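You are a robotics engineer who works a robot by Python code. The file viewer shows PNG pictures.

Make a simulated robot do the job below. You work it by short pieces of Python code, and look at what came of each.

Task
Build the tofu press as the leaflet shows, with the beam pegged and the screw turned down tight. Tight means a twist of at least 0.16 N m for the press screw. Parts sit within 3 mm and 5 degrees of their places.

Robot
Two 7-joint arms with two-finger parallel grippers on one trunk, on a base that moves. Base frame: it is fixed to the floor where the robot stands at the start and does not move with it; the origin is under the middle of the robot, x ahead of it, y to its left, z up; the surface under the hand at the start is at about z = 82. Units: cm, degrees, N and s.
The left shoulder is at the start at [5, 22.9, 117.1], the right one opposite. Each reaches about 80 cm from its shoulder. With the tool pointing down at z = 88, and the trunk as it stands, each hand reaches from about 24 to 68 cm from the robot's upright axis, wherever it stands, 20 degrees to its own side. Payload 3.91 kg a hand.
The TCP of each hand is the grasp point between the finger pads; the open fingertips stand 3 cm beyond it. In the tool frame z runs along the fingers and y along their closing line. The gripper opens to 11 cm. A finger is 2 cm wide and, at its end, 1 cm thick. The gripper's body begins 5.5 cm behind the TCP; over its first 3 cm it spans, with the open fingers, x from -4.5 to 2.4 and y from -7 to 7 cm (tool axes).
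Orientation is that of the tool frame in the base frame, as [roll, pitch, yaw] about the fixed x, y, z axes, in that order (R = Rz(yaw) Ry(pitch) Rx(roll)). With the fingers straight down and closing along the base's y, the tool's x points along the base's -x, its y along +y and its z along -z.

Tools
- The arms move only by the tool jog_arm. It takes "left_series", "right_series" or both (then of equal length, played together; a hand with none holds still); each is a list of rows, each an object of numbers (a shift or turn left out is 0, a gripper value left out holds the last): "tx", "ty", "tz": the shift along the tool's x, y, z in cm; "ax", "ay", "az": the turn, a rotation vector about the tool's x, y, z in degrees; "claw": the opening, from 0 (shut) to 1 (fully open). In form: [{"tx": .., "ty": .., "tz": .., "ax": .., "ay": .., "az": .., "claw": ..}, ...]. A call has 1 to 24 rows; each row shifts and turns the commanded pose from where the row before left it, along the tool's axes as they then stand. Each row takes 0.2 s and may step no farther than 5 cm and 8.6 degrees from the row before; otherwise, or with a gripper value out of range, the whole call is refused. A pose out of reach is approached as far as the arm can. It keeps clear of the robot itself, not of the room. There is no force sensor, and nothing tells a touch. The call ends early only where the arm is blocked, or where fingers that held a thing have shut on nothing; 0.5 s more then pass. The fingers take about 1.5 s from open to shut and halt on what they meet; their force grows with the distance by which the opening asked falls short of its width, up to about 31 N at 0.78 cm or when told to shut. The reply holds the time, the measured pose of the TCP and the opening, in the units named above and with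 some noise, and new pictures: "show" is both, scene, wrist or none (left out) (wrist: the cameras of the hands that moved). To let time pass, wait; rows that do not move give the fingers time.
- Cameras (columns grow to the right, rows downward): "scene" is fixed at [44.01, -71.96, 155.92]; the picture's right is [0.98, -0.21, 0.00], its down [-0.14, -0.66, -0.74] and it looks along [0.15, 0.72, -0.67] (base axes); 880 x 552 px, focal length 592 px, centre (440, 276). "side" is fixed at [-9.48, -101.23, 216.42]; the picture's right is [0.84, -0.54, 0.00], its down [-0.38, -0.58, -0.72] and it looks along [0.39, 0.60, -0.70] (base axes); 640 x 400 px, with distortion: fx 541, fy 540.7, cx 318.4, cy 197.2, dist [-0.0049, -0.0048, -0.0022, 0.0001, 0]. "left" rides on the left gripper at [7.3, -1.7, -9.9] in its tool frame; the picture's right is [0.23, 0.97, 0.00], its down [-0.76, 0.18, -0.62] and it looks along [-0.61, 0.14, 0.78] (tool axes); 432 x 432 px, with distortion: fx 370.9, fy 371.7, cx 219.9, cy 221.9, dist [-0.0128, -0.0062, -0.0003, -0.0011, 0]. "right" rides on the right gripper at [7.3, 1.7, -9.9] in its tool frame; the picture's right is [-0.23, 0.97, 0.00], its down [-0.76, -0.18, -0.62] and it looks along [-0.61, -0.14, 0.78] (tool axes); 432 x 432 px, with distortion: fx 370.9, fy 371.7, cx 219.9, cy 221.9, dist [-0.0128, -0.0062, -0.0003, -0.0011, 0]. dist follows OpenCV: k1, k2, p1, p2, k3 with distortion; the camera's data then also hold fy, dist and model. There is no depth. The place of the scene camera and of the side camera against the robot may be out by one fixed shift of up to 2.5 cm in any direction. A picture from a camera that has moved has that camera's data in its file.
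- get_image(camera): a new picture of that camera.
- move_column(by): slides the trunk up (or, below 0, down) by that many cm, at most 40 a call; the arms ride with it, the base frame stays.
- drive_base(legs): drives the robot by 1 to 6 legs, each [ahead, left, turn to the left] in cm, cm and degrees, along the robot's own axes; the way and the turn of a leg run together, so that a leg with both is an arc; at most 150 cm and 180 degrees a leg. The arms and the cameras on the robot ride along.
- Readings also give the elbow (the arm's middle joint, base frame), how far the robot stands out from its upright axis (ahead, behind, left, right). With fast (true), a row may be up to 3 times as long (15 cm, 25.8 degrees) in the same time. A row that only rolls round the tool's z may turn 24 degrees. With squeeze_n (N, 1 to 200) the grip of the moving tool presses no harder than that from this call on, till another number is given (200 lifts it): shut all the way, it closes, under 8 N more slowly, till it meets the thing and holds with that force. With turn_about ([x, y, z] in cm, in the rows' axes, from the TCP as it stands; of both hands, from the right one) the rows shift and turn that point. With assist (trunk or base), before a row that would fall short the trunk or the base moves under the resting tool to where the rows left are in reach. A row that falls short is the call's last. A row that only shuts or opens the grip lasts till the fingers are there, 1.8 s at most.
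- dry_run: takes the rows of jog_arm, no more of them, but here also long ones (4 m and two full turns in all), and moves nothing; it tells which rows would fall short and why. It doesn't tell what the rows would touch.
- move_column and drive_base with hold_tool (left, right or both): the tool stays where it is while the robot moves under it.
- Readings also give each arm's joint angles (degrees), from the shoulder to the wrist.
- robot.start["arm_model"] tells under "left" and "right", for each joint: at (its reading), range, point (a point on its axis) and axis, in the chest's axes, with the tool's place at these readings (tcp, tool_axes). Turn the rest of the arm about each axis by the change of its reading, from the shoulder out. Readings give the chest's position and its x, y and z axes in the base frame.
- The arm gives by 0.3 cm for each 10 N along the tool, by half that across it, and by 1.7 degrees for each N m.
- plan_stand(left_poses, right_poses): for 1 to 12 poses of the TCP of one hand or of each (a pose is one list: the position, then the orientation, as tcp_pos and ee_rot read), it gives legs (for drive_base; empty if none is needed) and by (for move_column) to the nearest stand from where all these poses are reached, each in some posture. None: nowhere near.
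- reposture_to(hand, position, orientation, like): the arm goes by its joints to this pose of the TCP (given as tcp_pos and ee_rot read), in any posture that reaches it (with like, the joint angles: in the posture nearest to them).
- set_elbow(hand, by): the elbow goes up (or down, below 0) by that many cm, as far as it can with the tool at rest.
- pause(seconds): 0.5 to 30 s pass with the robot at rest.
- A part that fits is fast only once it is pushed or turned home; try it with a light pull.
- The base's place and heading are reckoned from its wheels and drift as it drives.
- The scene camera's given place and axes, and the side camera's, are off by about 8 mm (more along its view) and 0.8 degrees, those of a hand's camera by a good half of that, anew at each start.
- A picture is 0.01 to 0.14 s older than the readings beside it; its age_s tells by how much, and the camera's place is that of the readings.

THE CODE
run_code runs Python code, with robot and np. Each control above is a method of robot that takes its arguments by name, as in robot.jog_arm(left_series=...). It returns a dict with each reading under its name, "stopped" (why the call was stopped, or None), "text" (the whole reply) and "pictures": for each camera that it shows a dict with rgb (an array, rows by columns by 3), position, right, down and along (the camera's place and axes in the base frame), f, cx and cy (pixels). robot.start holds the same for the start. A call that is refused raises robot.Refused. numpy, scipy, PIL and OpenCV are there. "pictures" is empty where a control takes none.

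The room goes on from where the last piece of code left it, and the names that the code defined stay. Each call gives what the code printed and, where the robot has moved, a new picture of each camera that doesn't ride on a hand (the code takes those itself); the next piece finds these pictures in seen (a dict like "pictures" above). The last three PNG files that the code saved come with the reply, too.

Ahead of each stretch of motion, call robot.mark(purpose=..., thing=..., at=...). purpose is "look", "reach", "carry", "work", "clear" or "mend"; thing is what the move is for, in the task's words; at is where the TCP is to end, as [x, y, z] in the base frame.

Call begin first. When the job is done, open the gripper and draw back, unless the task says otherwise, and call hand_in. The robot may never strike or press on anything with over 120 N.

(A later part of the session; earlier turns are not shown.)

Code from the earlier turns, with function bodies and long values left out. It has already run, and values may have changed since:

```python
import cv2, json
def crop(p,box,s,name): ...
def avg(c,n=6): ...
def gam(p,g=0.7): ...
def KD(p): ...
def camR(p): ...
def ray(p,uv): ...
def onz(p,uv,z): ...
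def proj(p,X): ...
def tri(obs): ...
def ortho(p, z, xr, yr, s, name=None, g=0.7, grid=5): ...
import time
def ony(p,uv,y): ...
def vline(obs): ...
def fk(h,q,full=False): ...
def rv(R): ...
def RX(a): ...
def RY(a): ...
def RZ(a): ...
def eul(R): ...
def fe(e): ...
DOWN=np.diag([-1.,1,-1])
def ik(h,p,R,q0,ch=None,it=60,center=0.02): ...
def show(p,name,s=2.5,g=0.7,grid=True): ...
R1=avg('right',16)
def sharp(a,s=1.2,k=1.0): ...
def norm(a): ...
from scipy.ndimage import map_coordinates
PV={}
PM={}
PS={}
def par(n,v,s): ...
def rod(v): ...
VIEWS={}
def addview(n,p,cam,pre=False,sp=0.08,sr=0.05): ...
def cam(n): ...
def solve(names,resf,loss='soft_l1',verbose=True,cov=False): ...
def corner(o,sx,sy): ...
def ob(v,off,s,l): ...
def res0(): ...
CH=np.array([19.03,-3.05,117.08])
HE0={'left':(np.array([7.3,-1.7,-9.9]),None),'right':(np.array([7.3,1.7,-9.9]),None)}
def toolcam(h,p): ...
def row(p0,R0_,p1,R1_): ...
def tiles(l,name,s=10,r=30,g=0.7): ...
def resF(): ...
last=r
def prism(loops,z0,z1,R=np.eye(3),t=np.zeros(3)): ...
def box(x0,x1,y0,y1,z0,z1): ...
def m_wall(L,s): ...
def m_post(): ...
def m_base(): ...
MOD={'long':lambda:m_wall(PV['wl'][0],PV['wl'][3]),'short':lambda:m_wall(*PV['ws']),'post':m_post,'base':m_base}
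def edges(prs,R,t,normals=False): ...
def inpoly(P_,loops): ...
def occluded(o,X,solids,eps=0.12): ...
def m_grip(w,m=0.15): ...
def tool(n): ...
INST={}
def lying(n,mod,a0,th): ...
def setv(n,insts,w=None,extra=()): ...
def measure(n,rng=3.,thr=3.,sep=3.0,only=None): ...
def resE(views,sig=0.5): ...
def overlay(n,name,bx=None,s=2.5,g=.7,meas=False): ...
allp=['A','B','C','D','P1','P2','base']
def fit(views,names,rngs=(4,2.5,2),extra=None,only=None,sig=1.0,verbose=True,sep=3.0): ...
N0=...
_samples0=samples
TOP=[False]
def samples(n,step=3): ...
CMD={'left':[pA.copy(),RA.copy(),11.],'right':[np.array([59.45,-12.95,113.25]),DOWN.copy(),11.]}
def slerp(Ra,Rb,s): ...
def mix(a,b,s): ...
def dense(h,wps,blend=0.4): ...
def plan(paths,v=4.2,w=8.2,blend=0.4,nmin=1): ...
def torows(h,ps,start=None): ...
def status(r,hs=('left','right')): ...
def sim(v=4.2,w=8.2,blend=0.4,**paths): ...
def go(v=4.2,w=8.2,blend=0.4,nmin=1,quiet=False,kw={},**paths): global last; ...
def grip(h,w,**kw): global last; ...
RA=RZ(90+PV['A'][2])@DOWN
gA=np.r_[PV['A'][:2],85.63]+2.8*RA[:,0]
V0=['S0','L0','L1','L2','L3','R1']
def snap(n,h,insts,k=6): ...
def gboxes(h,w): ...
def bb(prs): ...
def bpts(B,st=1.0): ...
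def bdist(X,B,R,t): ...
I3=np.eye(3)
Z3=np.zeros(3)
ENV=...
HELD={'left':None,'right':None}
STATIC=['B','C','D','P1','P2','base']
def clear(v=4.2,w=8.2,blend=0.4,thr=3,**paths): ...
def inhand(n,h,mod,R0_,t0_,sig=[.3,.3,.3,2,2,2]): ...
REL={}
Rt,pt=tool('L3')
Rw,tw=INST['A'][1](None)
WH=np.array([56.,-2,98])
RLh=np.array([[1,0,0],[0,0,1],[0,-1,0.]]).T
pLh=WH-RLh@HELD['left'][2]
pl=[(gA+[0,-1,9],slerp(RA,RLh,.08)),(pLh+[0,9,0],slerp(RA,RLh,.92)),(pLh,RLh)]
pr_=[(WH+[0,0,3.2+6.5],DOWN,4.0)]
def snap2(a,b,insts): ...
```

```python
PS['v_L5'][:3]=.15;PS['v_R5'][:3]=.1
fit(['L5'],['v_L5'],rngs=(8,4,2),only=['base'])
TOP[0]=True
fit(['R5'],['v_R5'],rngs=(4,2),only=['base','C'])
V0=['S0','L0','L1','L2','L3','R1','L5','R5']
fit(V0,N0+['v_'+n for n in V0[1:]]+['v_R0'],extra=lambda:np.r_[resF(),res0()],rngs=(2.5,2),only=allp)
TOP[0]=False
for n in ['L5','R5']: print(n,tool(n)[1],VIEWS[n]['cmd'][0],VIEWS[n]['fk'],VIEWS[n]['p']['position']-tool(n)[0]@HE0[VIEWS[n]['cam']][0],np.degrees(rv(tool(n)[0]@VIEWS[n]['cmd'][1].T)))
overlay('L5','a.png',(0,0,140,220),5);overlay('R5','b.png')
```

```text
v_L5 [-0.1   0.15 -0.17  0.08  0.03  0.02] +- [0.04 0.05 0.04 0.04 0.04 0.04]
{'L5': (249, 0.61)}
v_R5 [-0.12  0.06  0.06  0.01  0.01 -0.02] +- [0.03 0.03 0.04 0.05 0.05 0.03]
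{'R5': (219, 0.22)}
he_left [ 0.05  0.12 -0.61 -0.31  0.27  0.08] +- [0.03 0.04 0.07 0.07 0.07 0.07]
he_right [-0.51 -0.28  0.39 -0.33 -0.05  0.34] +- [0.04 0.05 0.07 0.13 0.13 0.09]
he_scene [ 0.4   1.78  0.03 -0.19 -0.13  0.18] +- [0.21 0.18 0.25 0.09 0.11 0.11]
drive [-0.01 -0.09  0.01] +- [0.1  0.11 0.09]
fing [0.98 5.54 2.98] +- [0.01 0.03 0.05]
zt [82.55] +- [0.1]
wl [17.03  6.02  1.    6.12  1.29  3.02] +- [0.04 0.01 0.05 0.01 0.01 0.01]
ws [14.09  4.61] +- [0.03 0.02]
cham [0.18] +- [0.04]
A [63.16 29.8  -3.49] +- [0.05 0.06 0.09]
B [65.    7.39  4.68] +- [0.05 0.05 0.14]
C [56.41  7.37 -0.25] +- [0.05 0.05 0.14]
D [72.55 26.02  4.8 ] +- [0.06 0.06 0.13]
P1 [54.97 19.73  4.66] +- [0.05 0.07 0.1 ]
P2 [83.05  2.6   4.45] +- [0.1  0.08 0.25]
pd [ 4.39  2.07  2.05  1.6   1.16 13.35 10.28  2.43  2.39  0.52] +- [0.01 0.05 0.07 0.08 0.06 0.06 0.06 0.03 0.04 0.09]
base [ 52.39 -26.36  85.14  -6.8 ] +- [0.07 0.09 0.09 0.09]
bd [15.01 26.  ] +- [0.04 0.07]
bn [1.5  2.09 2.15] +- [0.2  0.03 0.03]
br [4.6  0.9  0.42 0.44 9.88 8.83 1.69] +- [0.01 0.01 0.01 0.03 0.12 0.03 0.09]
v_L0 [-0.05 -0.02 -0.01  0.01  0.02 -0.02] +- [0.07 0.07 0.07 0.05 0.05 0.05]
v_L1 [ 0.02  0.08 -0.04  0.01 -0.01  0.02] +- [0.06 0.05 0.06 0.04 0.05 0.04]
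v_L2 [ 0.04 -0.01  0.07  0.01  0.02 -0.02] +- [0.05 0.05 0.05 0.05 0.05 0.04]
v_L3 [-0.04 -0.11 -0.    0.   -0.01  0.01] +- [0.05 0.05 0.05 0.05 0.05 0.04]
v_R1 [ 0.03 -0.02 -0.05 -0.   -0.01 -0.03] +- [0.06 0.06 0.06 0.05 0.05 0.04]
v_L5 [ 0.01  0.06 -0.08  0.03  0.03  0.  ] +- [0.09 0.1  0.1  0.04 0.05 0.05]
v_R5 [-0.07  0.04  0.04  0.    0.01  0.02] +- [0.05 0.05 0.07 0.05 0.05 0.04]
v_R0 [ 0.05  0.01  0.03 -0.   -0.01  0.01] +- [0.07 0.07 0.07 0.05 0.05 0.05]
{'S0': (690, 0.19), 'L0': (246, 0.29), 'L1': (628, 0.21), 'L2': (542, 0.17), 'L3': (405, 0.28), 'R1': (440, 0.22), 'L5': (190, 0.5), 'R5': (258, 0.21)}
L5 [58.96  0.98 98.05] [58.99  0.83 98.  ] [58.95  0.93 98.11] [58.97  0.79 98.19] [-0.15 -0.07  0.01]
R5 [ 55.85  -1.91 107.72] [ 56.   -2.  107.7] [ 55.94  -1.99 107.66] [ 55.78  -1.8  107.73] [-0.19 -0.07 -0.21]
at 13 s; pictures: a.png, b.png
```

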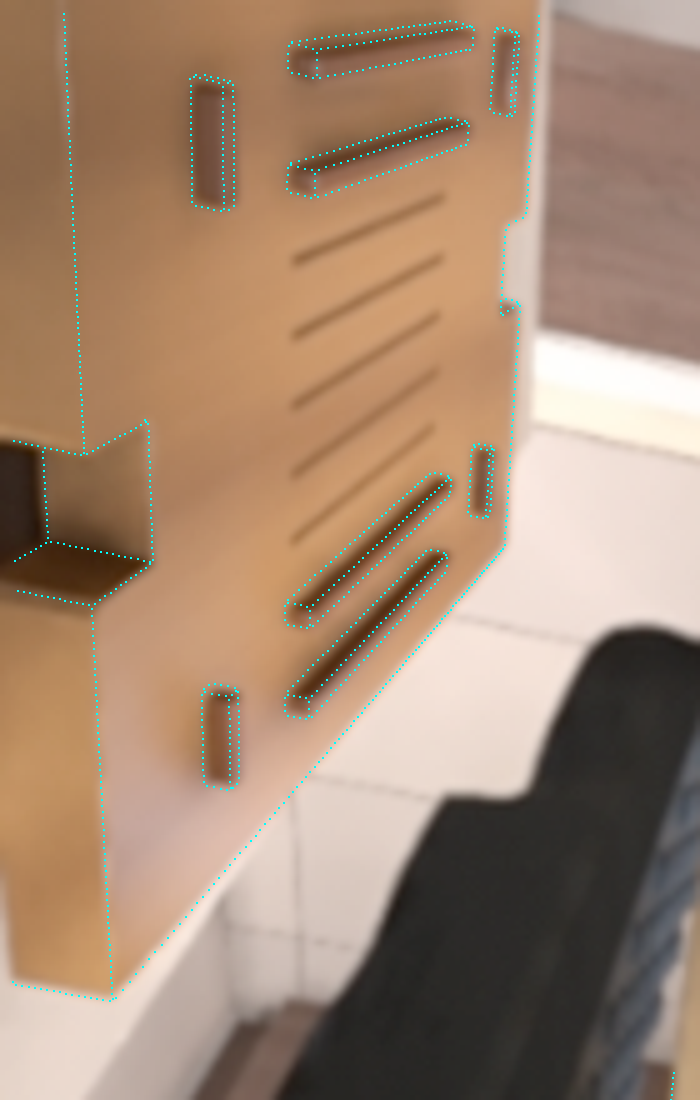

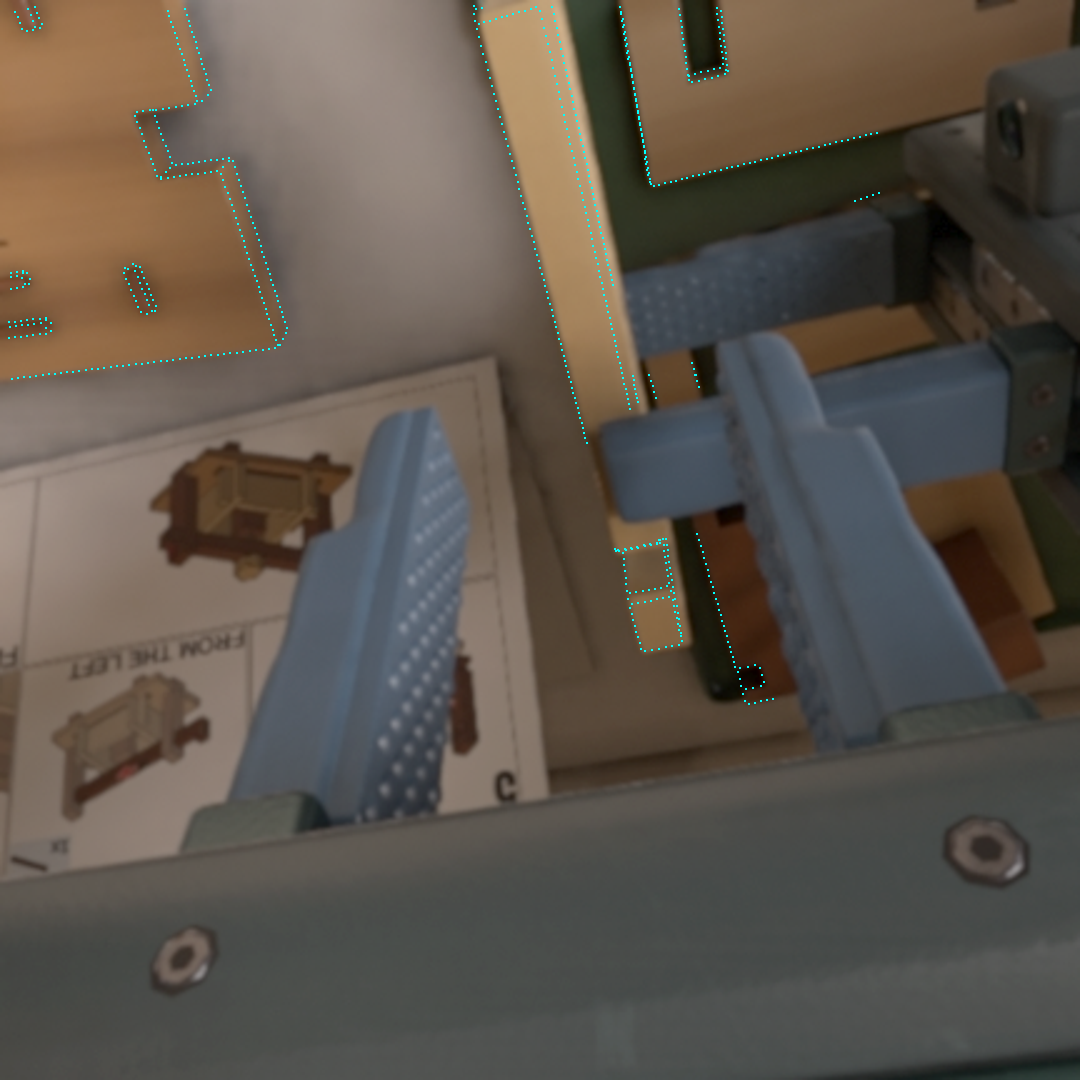

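```python
def freeze(*ns):
    for n in ns: PM[n]=PV[n].copy()
sv=(PM['wl'].copy(),PS['wl'].copy());freeze('wl');PS['wl']=np.array([.001,.001,.2,.001,.001,.001])
fit(['L5','R5'],['A@L','wl'],rngs=(5,3,2),only=['A@L'],sep=2.)
PM['wl'],PS['wl']=sv
Rw,tw=INST['A@L'][1]('R5');Rt,pt=tool('R5');print(Rw,tw,np.degrees(rv(Rw@np.round(Rw).T)))
gR=tw+[0,0,3.2]+(CMD['right'][0]-pt);print(gR)
clear(right=[(gR,DOWN,3.0)]);sim(right=[(gR,DOWN,3.0)])
overlay('R5','a.png',(170,0,310,280),4)
```

```text
A@L [ 0.01  0.01  0.05 -2.36  0.13 -0.38] +- [0.   0.01 0.02 0.4  0.07 0.06]
wl [17.03  6.02  1.13  6.12  1.29  3.02] +- [0.   0.   0.01 0.   0.   0.  ]
{'L5': (327, 0.7), 'R5': (154, 0.21)}
[[-1.    0.   -0.  ]
 [-0.    0.04  1.  ]
 [ 0.    1.   -0.04]] [55.98 -1.87 98.07] [-2.51  0.28  0.12]
[ 56.13  -1.96 101.25]
clearance {('right', 'left'): (0.67, '5/5'), ('right', 'left:held'): (0.89, '5/5')}
rows 3
right end [ 97.  15. -91. 105. -83.  89. -90.] min [ 97.  15. -91. 104. -83.  89. -90.] max [100.  15. -86. 105. -79.  93. -90.] err 0.0 elbow [ 54.3  -31.96 120.68]
every row is in reach
at 13 s; pictures: scene, side, a.png
```

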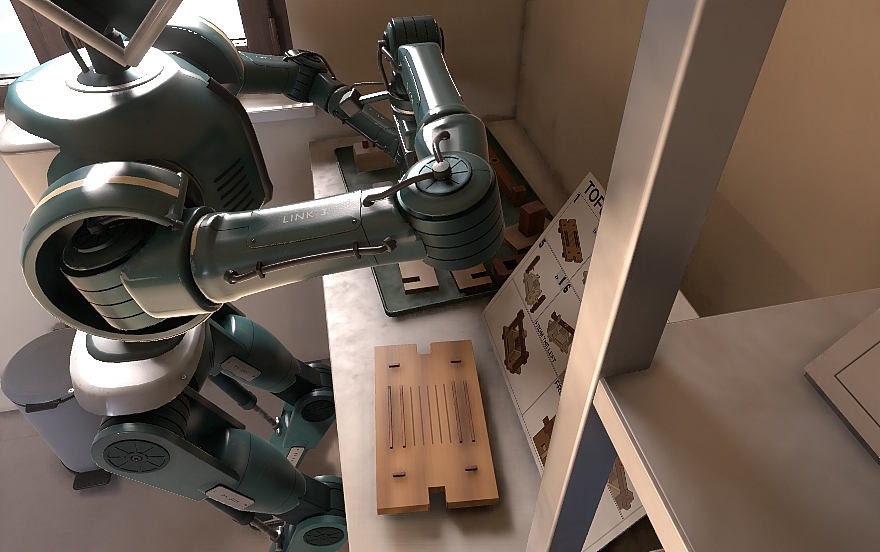

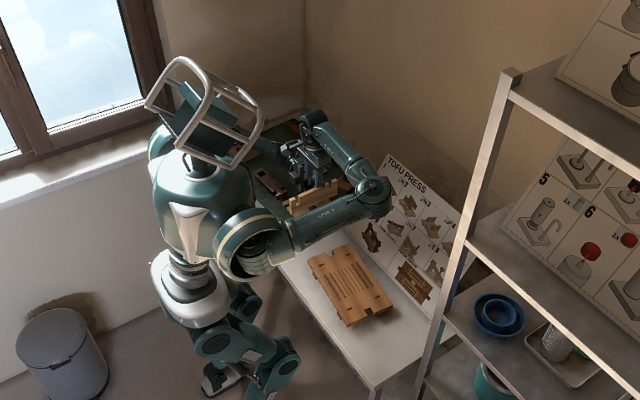

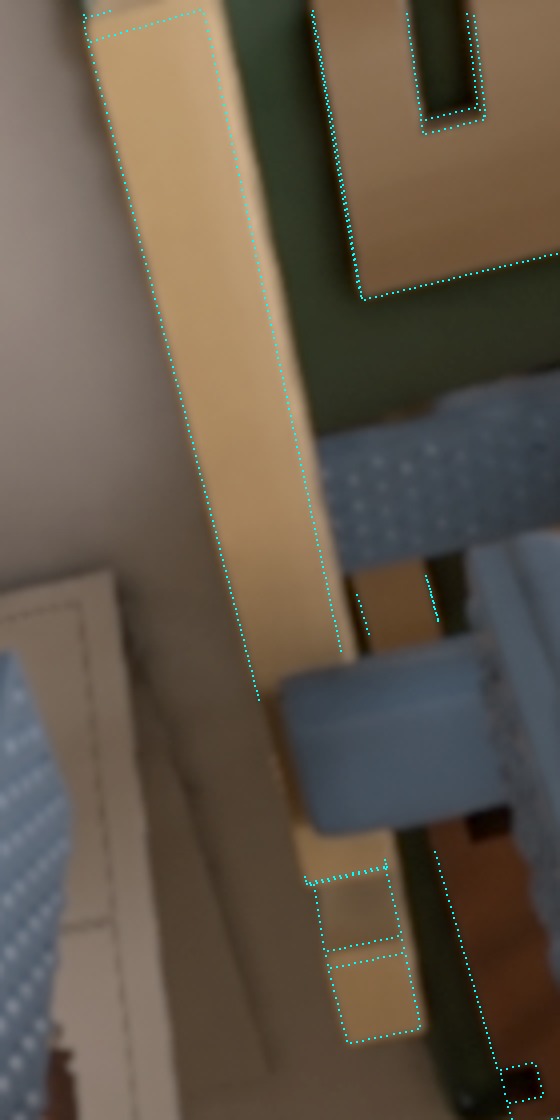

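```python
PV['A@L'][:]=0;PV['wl'][2]=1.1;PM['wl'][2]=1.1
gR=np.array([56.1,-1.9,101.25])
robot.mark(purpose='reach',thing='first long wall',at=gR.tolist())
go(right=[(gR,DOWN,3.0)],v=2.5)
grip('right',0);status(last,['left'])
snap2('L6','R6',['A@L','B','C','P2','base'])
overlay('L6','a.png');overlay('R6','b.png')
```

```text
right p [ 56.09  -2.03 101.26] err [-0.01 -0.13  0.01] fk err [-0.04 -0.06 -0.09] rot err [-0.2  0.  -0.1] w 3.18 
   q [95.2, 14.7, -89.7, 105.3, -84.7, 90.5, -89.2] elbow [54.49, -31.89, 120.05]
t 14.0 chest [19.14, -3.04, 117.01] stopped None
right p [ 56.16  -1.89 101.36] err [0.06 0.01 0.11] fk err [-0.05 -0.01  0.07] rot err [ 0.  -0.  -0.1] w 1.13 
   q [95.3, 14.8, -89.5, 105.4, -84.6, 90.4, -89.2] elbow [54.42, -31.99, 119.93]
t 14.8 chest [19.14, -3.05, 117.01] stopped None
left p [58.91  0.8  98.15] err [-0.08 -0.03  0.15] fk err [-0.07  0.02  0.1 ] rot err [ 0.1 -0.1  0.1] w 5.92 
   q [52.7, 51.6, -78.9, 106.6, -11.8, 35.9, -19.0] elbow [40.94, 43.04, 104.98]
t 14.8 chest [19.14, -3.05, 117.01] stopped None
at 15 s; pictures: scene, side, a.png, b.png
```

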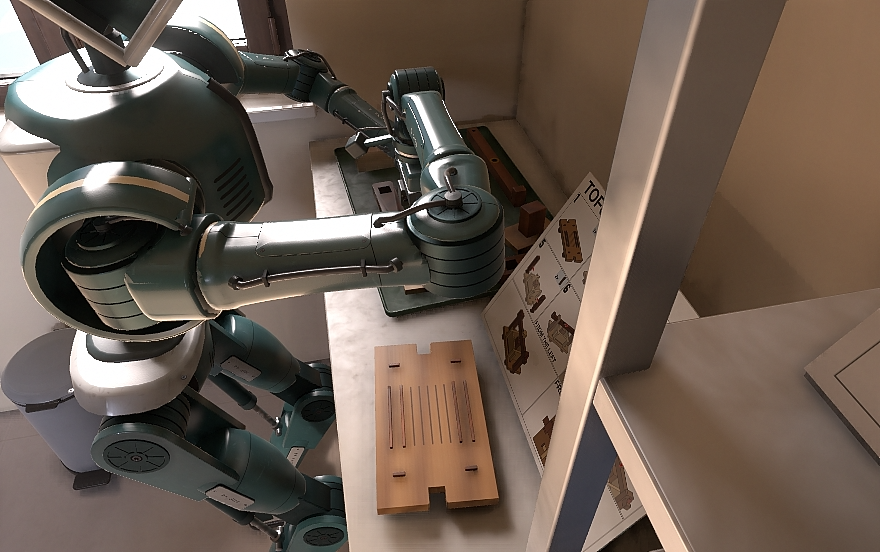

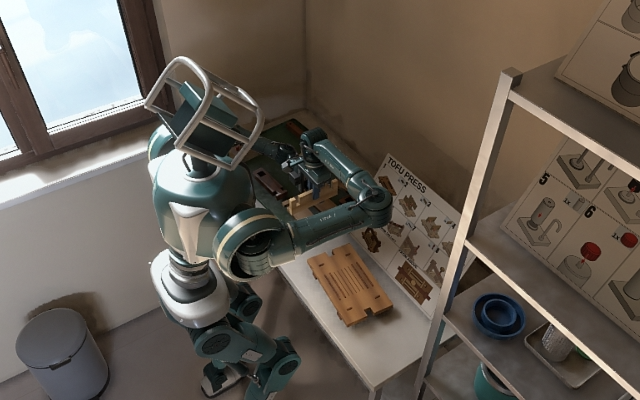

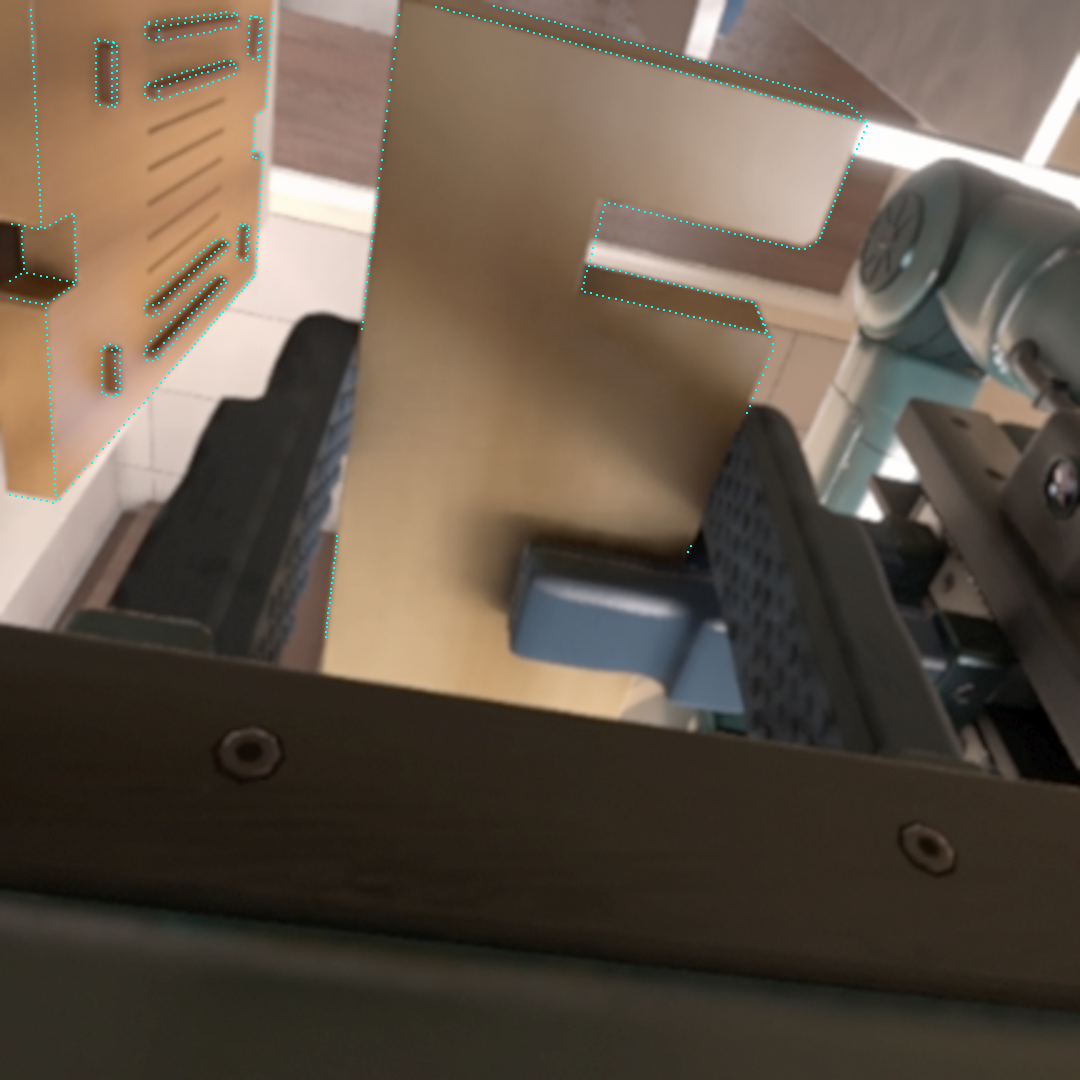

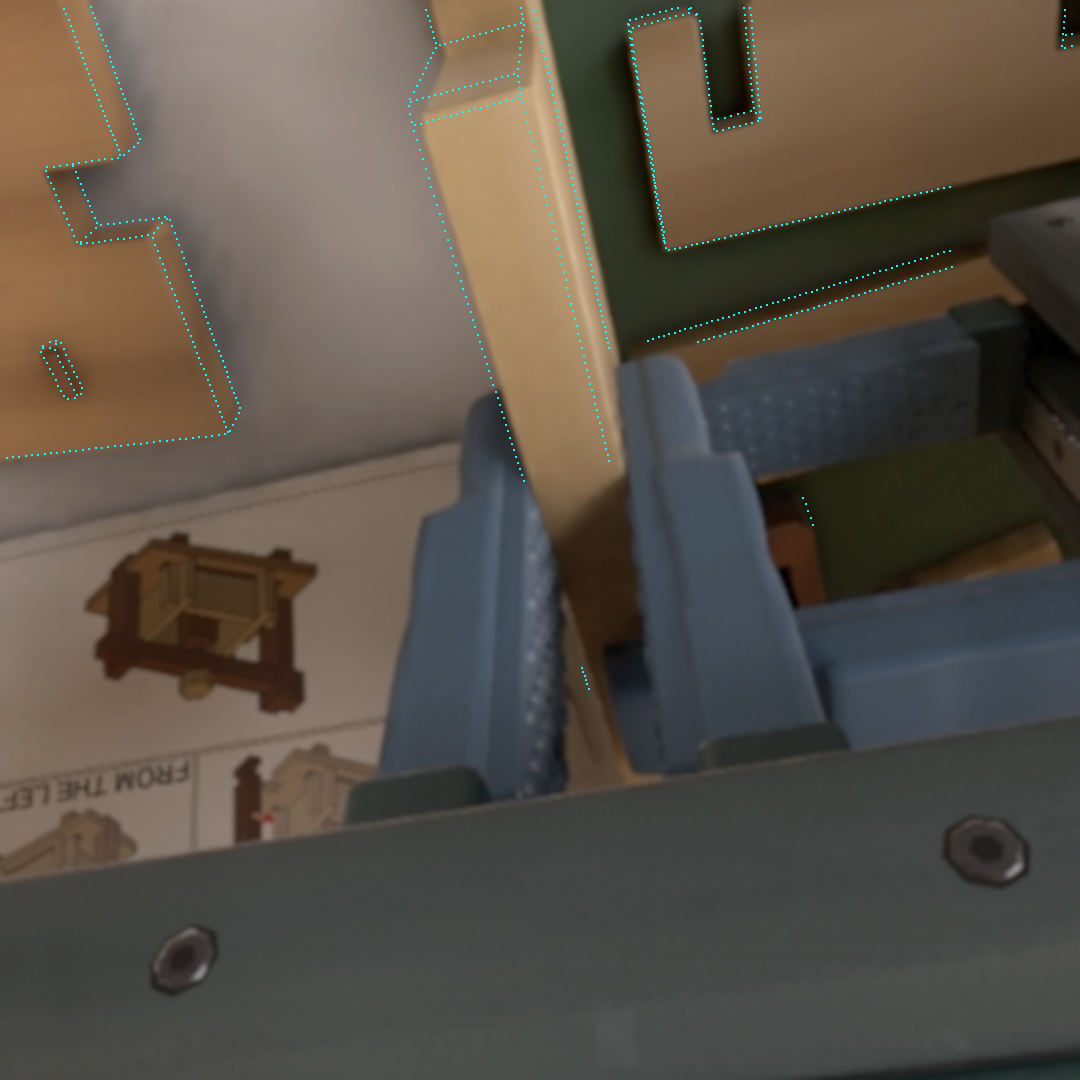

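```python
Rw,tw=INST['A@L'][1]('R6');Rt,pt=tool('R6');Rrel=Rt.T@Rw;trel=Rt.T@(tw-pt);print(Rrel,trel)
trel[1]=0
inhand('A@R','right','long',np.round(Rrel),trel,[.1,.05,.1,.3,.3,.3])
HELD['right']=('long',*REL['A@R']());HELD['left']=None
def BF(): return rod([0,0,PV['base'][3]]),PV['base'][:3].copy()
def tcp_for(rel,Ro,to):
    R=Ro@rel[0].T;return to-R@rel[1],R
Rb,tb=BF()
RwA=Rb@RZ(-90)@np.round(Rw);twA=tb+Rb@[-4.6,0,3]
p1,R1_=tcp_for(REL['A@R'](),RwA,twA+[0,0,1.5])
pr_=[(gR+[0,-7,0],slerp(DOWN,R1_,.05)),(p1+[0,0,5],R1_),(p1,R1_)]
robot.mark(purpose='clear',thing='first long wall',at=CMD['left'][0].tolist())
grip('left',7.6)
clear(right=pr_);sim(right=pr_)
```

```text
[[ 1.  0.  0.]
 [-0. -0.  1.]
 [ 0. -1. -0.]] [ 0.07 -0.08  3.23]
left p [58.92  1.01 98.2 ] err [-0.07  0.18  0.2 ] fk err [-0.01  0.2   0.11] rot err [ 0.1 -0.1  0.1] w 7.61 
   q [52.7, 51.8, -78.8, 106.5, -11.8, 36.2, -19.0] elbow [40.86, 43.24, 104.97]
t 15.4 chest [19.14, -3.04, 117.01] stopped None
clearance {('right:held', 'left'): (0.81, '1/28'), ('right', 'left'): (0.77, '1/28'), ('right:held', 'base'): (1.06, '28/28')}
rows 15
right end [  90.   67. -103.  141. -100.   82.   -9.] min [  90.   19. -103.  108. -100.   82.  -89.] max [ 98.  68. -90. 141. -84.  90.  -9.] err 0.0 elbow [ 37.76 -53.82 116.63]
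every row is in reach
at 15 s; pictures: scene, side
```

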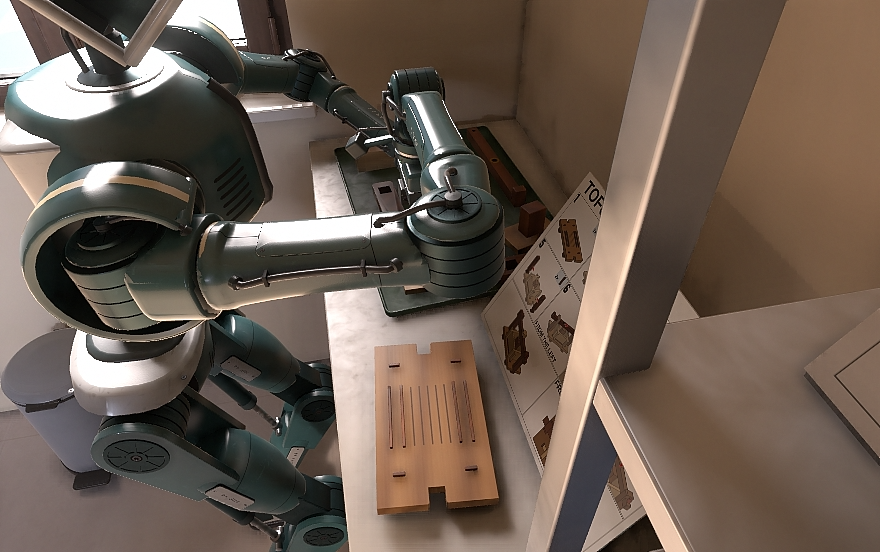

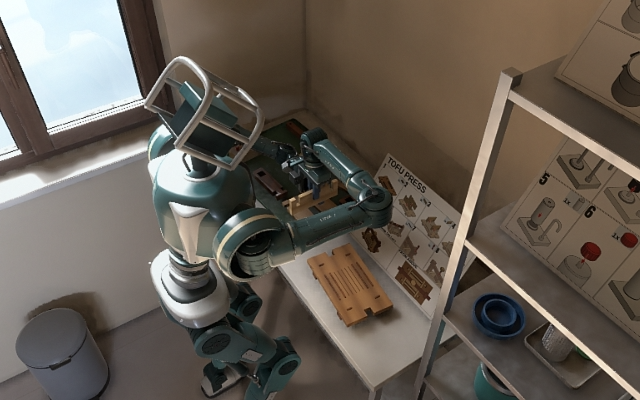

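```python
pp=vline([(cam('S0'),(600,220)),(cam('S0'),(545,470)),(cam('L6'),(865/2.5,155/2.5)),(cam('L6'),(1070/2.5,210/2.5))]);print(pp,np.linalg.norm(pp-[24,-25.9]))
if np.linalg.norm(pp-[24,-25.9])>40:
    robot.mark(purpose='carry',thing='first long wall',at=(p1-[0,0,1.5]).tolist())
    go(right=pr_)
    snap2('L7','R7',['A@R','base'])
    overlay('L7','a.png');overlay('R7','b.png')
```

```text
[ 53.09 -58.14] 43.42578396279203
right p [ 47.78 -25.77  92.78] err [-0.03  0.12 -0.09] fk err [-0.03  0.04  0.09] rot err [ 0.11  0.09 -0.1 ] w 1.13 
   q [87.1, 67.7, -100.0, 140.7, -100.5, 82.7, -9.4] elbow [37.97, -53.75, 115.96]
t 19.0 chest [19.11, -3.02, 116.98] stopped None
at 19 s; pictures: scene, side, a.png, b.png
```

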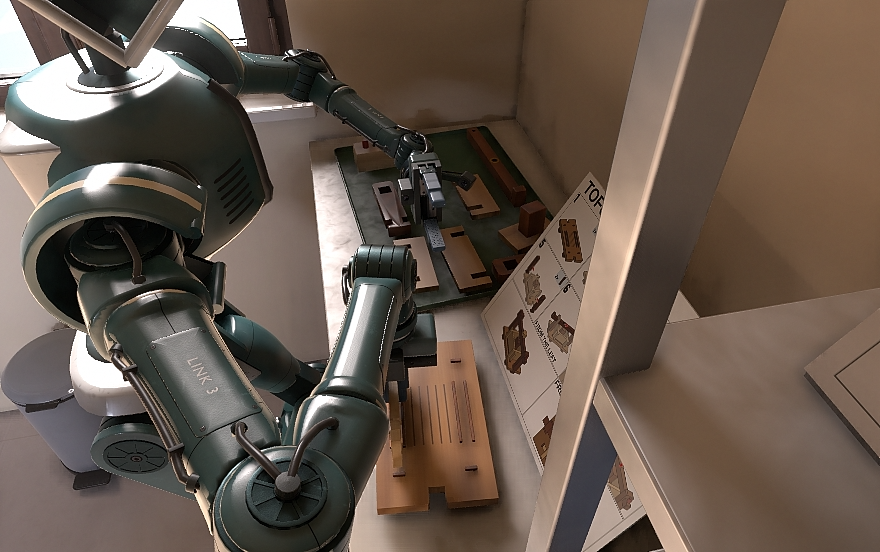

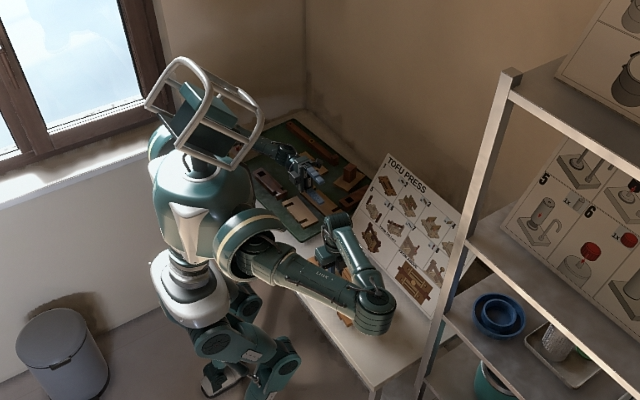

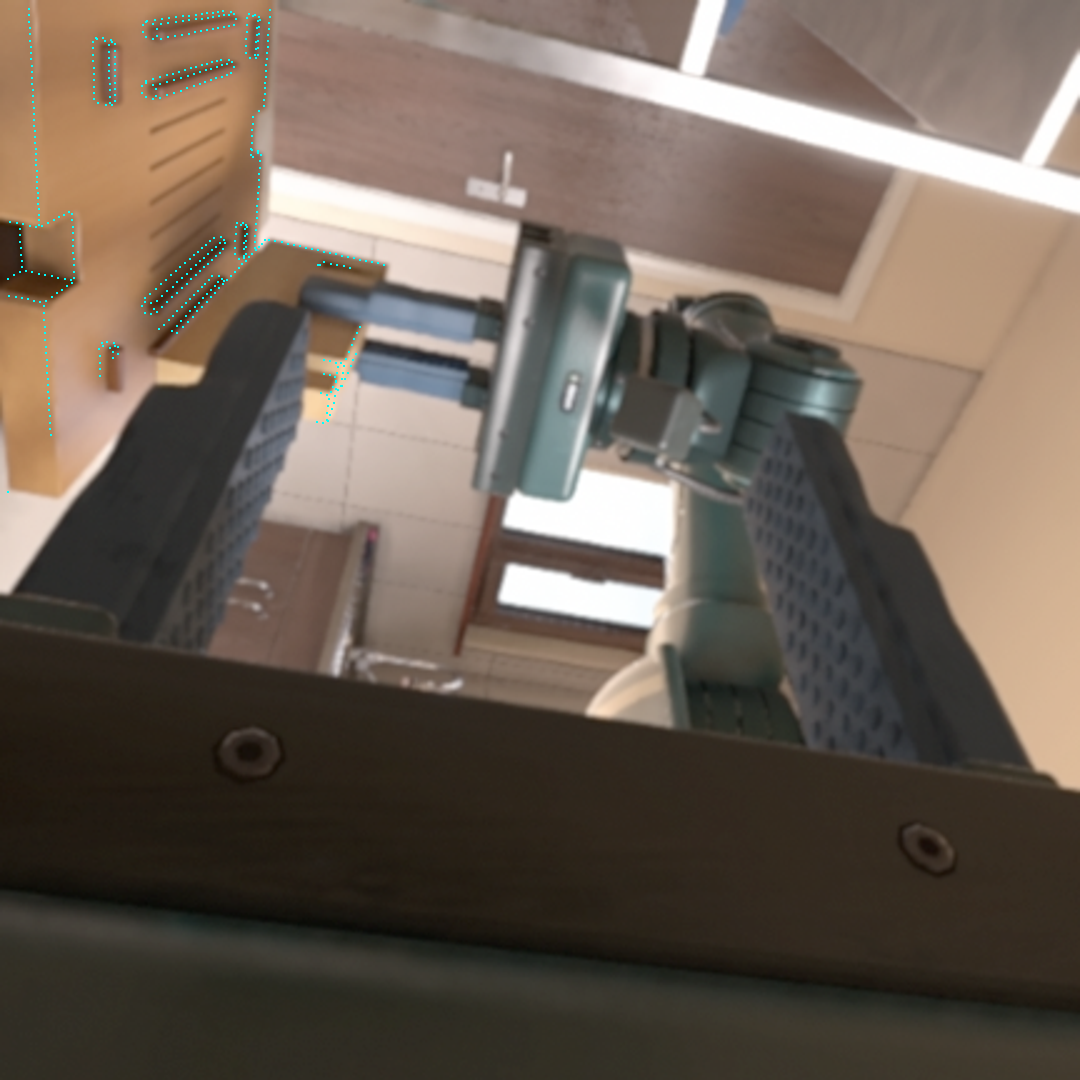

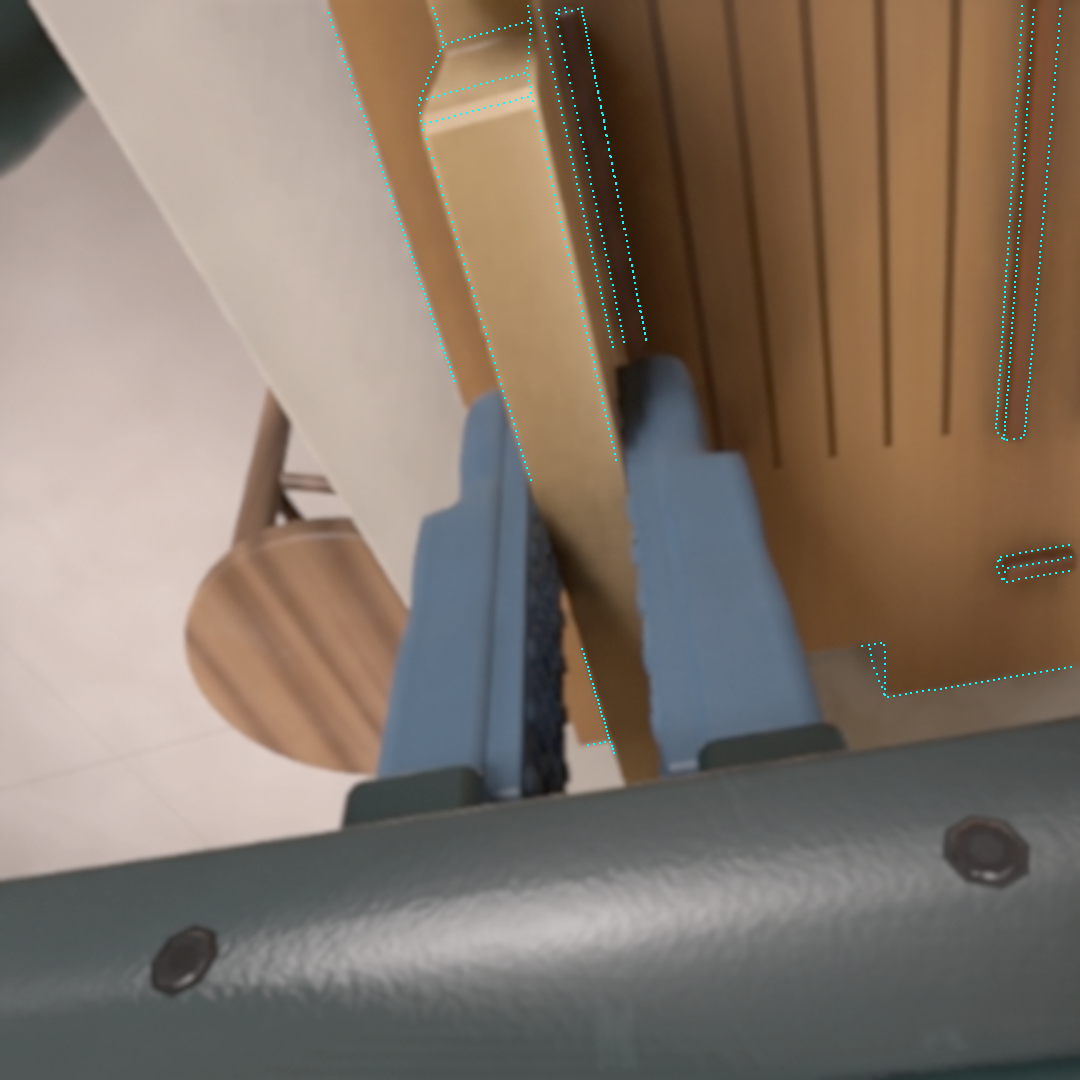

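```python
TOP[0]=True
PS['v_R7'][:3]=.1;PS['v_L7'][:3]=.1
fit(['R7','L7'],['v_R7','v_L7'],rngs=(4,2),only=['base'])
TOP[0]=False
def relbase(i,v):
    Rb,tb=BF();R,t=INST[i][1](v);Rr=Rb.T@R
    return Rb.T@(t-tb),np.degrees(rv(Rr@np.round(Rr).T))
print(relbase('A@R','R7'))
c=toolcam('right',R1)
print(REL['A@R']())
crop(gam(VIEWS['R7']['p']),(150,0,270,120),9,'a.png')
snap('S7','scene',['A@R','base']);VIEWS['S7']['other']=lambda:tool('R7');VIEWS['S7']['extra']=[(m_grip(1.1),*tool('R7'))]
overlay('S7','b.png',(370,370,440,520),7)
overlay('L7','c.png',(40,80,180,190),8)
```

```text
v_R7 [0.02 0.11 0.18 0.06 0.01 0.02] +- [0.02 0.03 0.01 0.05 0.05 0.04]
v_L7 [ 0.02  0.05 -0.12  0.02  0.01 -0.01] +- [0.04 0.07 0.04 0.04 0.05 0.05]
{'R7': (329, 0.36), 'L7': (148, 0.5)}
(array([-4.65,  0.21,  4.72]), array([ 0.1 ,  0.06, -0.06]))
(array([[ 1.,  0.,  0.],
       [ 0.,  0.,  1.],
       [ 0., -1.,  0.]]), array([0.07, 0.  , 3.23]))
at 19 s; pictures: a.png, b.png, c.png
```

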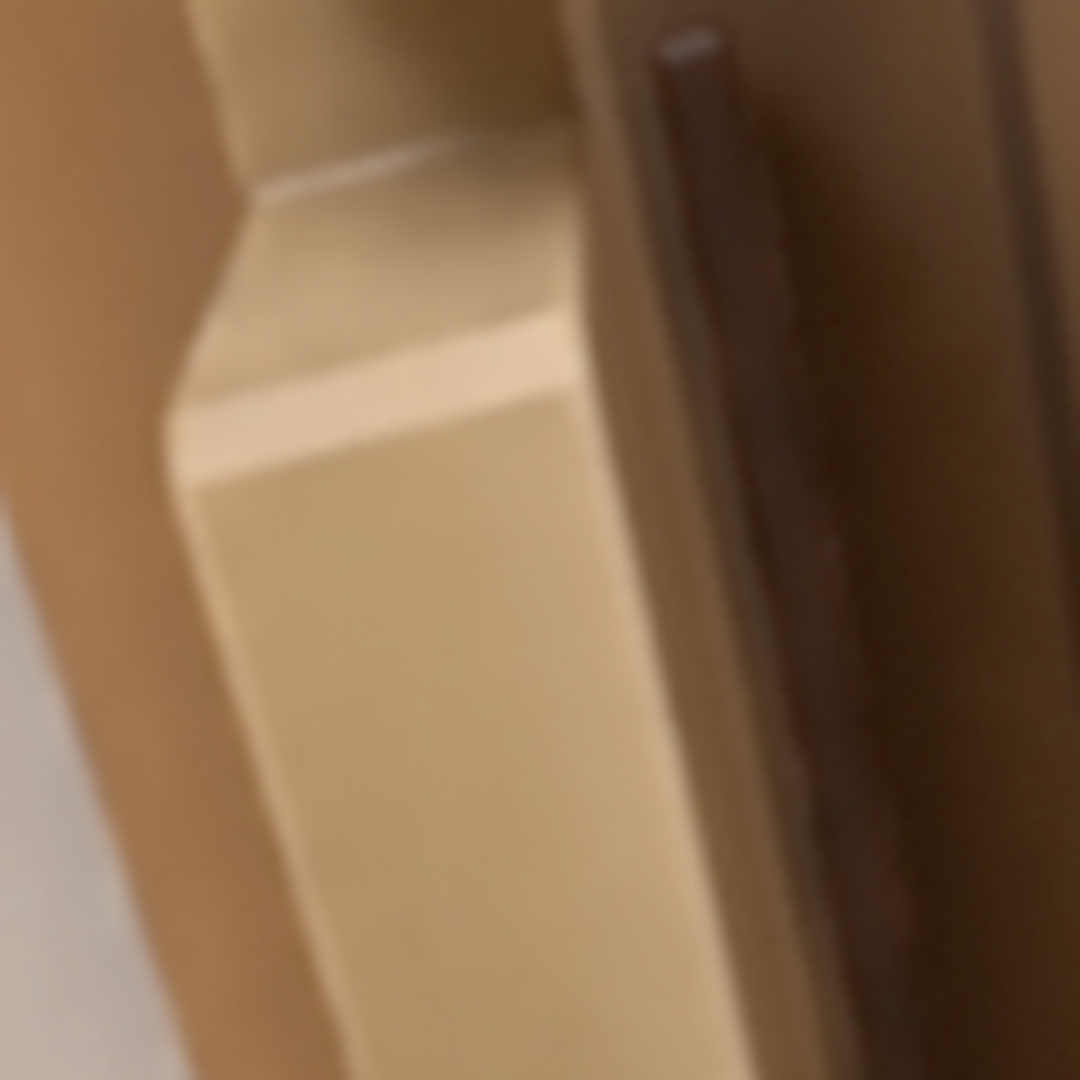

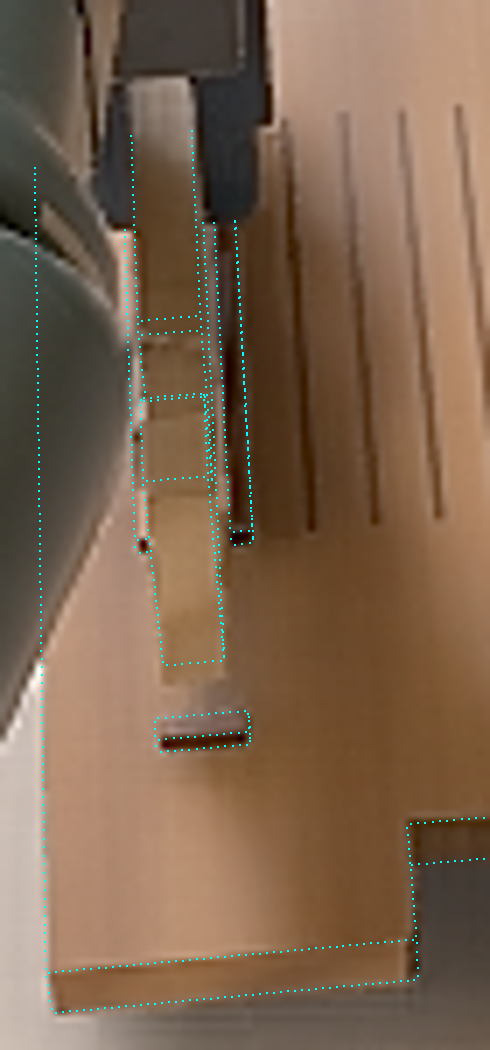

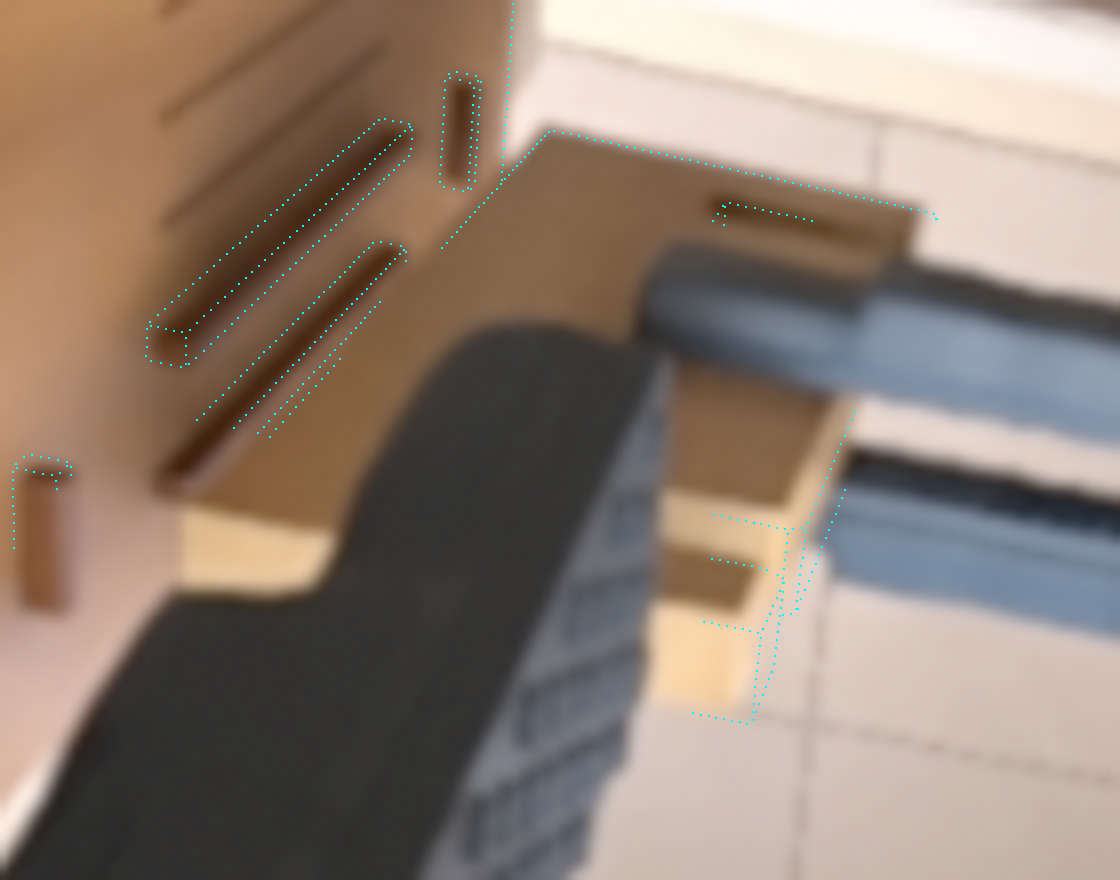

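```python
par('gr',[1.2],.1)
def gmeasure(n,rng=3):
    v=VIEWS[n];c=cam(n);Rb,tb=INST['base'][1](n)
    Lc=np.array([(k,y,0) for k in range(-2,3) for y in np.arange(-4.2,4.3,.3)]);X=(Lc*[PV['gr'][0],1,1])@Rb.T+tb
    occs=[(MOD[INST[i][0]](),*INST[i][1](n)) for i in v['insts']]+v['extra']+([(m_grip(v['w']),*tool(n))] if v['w'] is not None else [])
    uv=proj(c,X);H,W=v['p']['rgb'].shape[:2];ok=(uv.min(1)>5)&(uv[:,0]<W-5)&(uv[:,1]<H-5)&~occluded(c['position'],X,occs)
    Lc,X,uv=Lc[ok],X[ok],uv[ok];d=proj(c,X+.01*Rb[:,1])-uv;d/=np.linalg.norm(d,axis=1,keepdims=True);nr=np.c_[-d[:,1],d[:,0]]
    s=np.arange(-rng-3,rng+3.01,.1);Q=uv[:,None]+s[None,:,None]*nr[:,None]
    pr=map_coordinates(cv2.GaussianBlur(v['p']['rgb'].astype(float).sum(2),(0,0),.7),[Q[...,1],Q[...,0]],order=3,mode='nearest')
    rr=pr[:,:-60]+pr[:,60:]-2*pr[:,30:-30];j=rr.argmax(1);ok=rr.max(1)>15
    v['g']=dict(L=Lc[ok],uv=(uv+s[30:-30][j][:,None]*nr)[ok],n=nr[ok])
def resG(views,sig=1.):
    o=[]
    for n in views:
        g=VIEWS[n]['g'];Rb,tb=INST['base'][1](n);o.append(((proj(cam(n),(g['L']*[PV['gr'][0],1,1])@Rb.T+tb)-g['uv'])*g['n']).sum(1)/sig)
    return np.concatenate(o)
# per-instance choice of edges: lying things and the base by their top edges
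TOPI={'A','B','C','D','P1','P2','base'}
def samples(n,step=3):
    a,uv,d=_samples0(n,step)
    if TOP[0]:
        v=VIEWS[n];ok=np.ones(len(a),bool)
        for k,i in enumerate(v['insts']):
            if i in TOPI:
                E,N=edges(MOD[INST[i][0]](),*INST[i][1](n),True);q=a[:,0]==k
                ok[q]=(N[:,:,2].max(1)>.9)[a[q,1].astype(int)]
        a,uv,d=a[ok],uv[ok],d[ok]
    return a,uv,d
par('br',[4.6,.85,.3,.3,9.8,8.8,1.6],[.02,.1,.05,.05,.4,.2,.2])
PV['v_R7'][:]=0;PS['v_R7'][:3]=.07;PS['v_L7'][:3]=.07;PS['v_L5'][:3]=.07;PS['v_R5'][:3]=.07;PS['wl'][2]=.1
VIEWS['S7']['extra'].append(([box(30,47,-45,-20,95,96)],I3,Z3))
VIEWS['L6']['insts']=['A@R','B','C','P2','base'];VIEWS['R6']['insts']=['A@R','B','C','P2','base']
GV=['S0','R7','L5','L7','R1']
for n in GV: gmeasure(n,4)
V0=['S0','L0','L1','L2','L3','R1','L5','R5','L6','R6','L7','R7','S7']
TOP[0]=True
t0=time.time()
fit(V0,N0+['v_'+n for n in V0 if n[0]!='S']+['v_R0','gr','A@R'],extra=lambda:np.r_[resF(),res0(),resG(GV)],rngs=(2.5,2),only=allp+['A@R'])
TOP[0]=False;print(time.time()-t0)
print(relbase('A@R','R7'))
overlay('R7','a.png');overlay('S7','b.png',(370,370,440,520),7);overlay('L7','c.png',(40,80,180,190),8)
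```

```text
he_left [ 0.07  0.16 -0.68 -0.26  0.25  0.08] +- [0.02 0.03 0.04 0.06 0.05 0.04]
he_right [-0.51 -0.21  0.36 -0.13 -0.07  0.4 ] +- [0.03 0.03 0.04 0.08 0.08 0.06]
he_scene [ 0.25  1.93  0.31 -0.09 -0.06  0.16] +- [0.17 0.13 0.17 0.07 0.1  0.1 ]
drive [ 0.06 -0.09 -0.03] +- [0.09 0.11 0.09]
fing [0.98 5.55 2.95] +- [0.01 0.02 0.04]
zt [82.45] +- [0.05]
wl [17.    6.    1.17  6.11  1.3   3.01] +- [0.03 0.01 0.01 0.01 0.01 0.01]
ws [14.07  4.59] +- [0.03 0.01]
cham [0.19] +- [0.02]
A [63.14 29.73 -3.52] +- [0.04 0.05 0.07]
B [64.97  7.35  4.6 ] +- [0.03 0.04 0.12]
C [56.39  7.33 -0.29] +- [0.03 0.03 0.11]
D [72.51 25.95  4.78] +- [0.05 0.05 0.12]
P1 [54.96 19.68  4.63] +- [0.04 0.07 0.09]
P2 [82.96  2.53  4.36] +- [0.08 0.05 0.24]
pd [ 4.38  2.22  2.05  1.6   1.16 13.32 10.27  2.42  2.4   0.52] +- [0.01 0.02 0.07 0.08 0.06 0.06 0.06 0.03 0.05 0.08]
base [ 52.36 -26.33  85.2   -6.85] +- [0.03 0.05 0.04 0.06]
bd [14.94 25.92] +- [0.03 0.05]
bn [1.5  2.09 2.14] +- [0.2  0.02 0.02]
br [4.6  0.86 0.37 0.39 9.78 8.78 1.68] +- [0.01 0.   0.01 0.01 0.09 0.02 0.07]
v_L0 [-0.06 -0.03 -0.03  0.01  0.03 -0.03] +- [0.07 0.07 0.07 0.05 0.05 0.05]
v_L1 [ 0.06  0.05 -0.09  0.01 -0.02  0.  ] +- [0.05 0.05 0.05 0.04 0.04 0.04]
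v_L2 [ 0.02 -0.04  0.02  0.02  0.02 -0.02] +- [0.04 0.05 0.04 0.05 0.05 0.04]
v_L3 [-0.06 -0.13 -0.04  0.   -0.01  0.01] +- [0.04 0.05 0.04 0.05 0.05 0.04]
v_R1 [ 0.08 -0.06 -0.07 -0.01 -0.02 -0.01] +- [0.04 0.05 0.05 0.05 0.05 0.04]
v_L5 [0.   0.02 0.   0.04 0.04 0.01] +- [0.04 0.05 0.04 0.04 0.05 0.04]
v_R5 [-0.02 -0.01  0.02 -0.   -0.    0.02] +- [0.04 0.04 0.04 0.05 0.05 0.04]
v_L6 [-0.    0.06  0.05 -0.05  0.01  0.  ] +- [0.03 0.04 0.03 0.04 0.04 0.04]
v_R6 [-0.01  0.01  0.03  0.04  0.03 -0.  ] +- [0.03 0.03 0.03 0.04 0.04 0.04]
v_L7 [ 0.01  0.04 -0.04  0.03  0.01  0.01] +- [0.04 0.05 0.04 0.04 0.05 0.04]
v_R7 [-0.04 -0.06 -0.02 -0.    0.04 -0.02] +- [0.04 0.05 0.04 0.05 0.05 0.04]
v_R0 [ 0.06  0.02  0.04  0.   -0.02  0.02] +- [0.07 0.07 0.07 0.05 0.05 0.05]
gr [1.2] +- [0.]
A@R [-0.06  0.02 -0.04 -0.08 -0.01 -0.21] +- [0.02 0.01 0.04 0.09 0.09 0.08]
{'S0': (672, 0.22), 'L0': (207, 0.3), 'L1': (627, 0.21), 'L2': (538, 0.19), 'L3': (406, 0.23), 'R1': (433, 0.32), 'L5': (188, 0.47), 'R5': (256, 0.22), 'L6': (491, 0.49), 'R6': (456, 0.3), 'L7': (185, 0.41), 'R7': (531, 0.32), 'S7': (213, 0.44)}
48.547062397003174
(array([-4.65, -0.07,  4.5 ]), array([ 0.03, -0.  ,  0.15]))
at 19 s; pictures: a.png, b.png, c.png
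```

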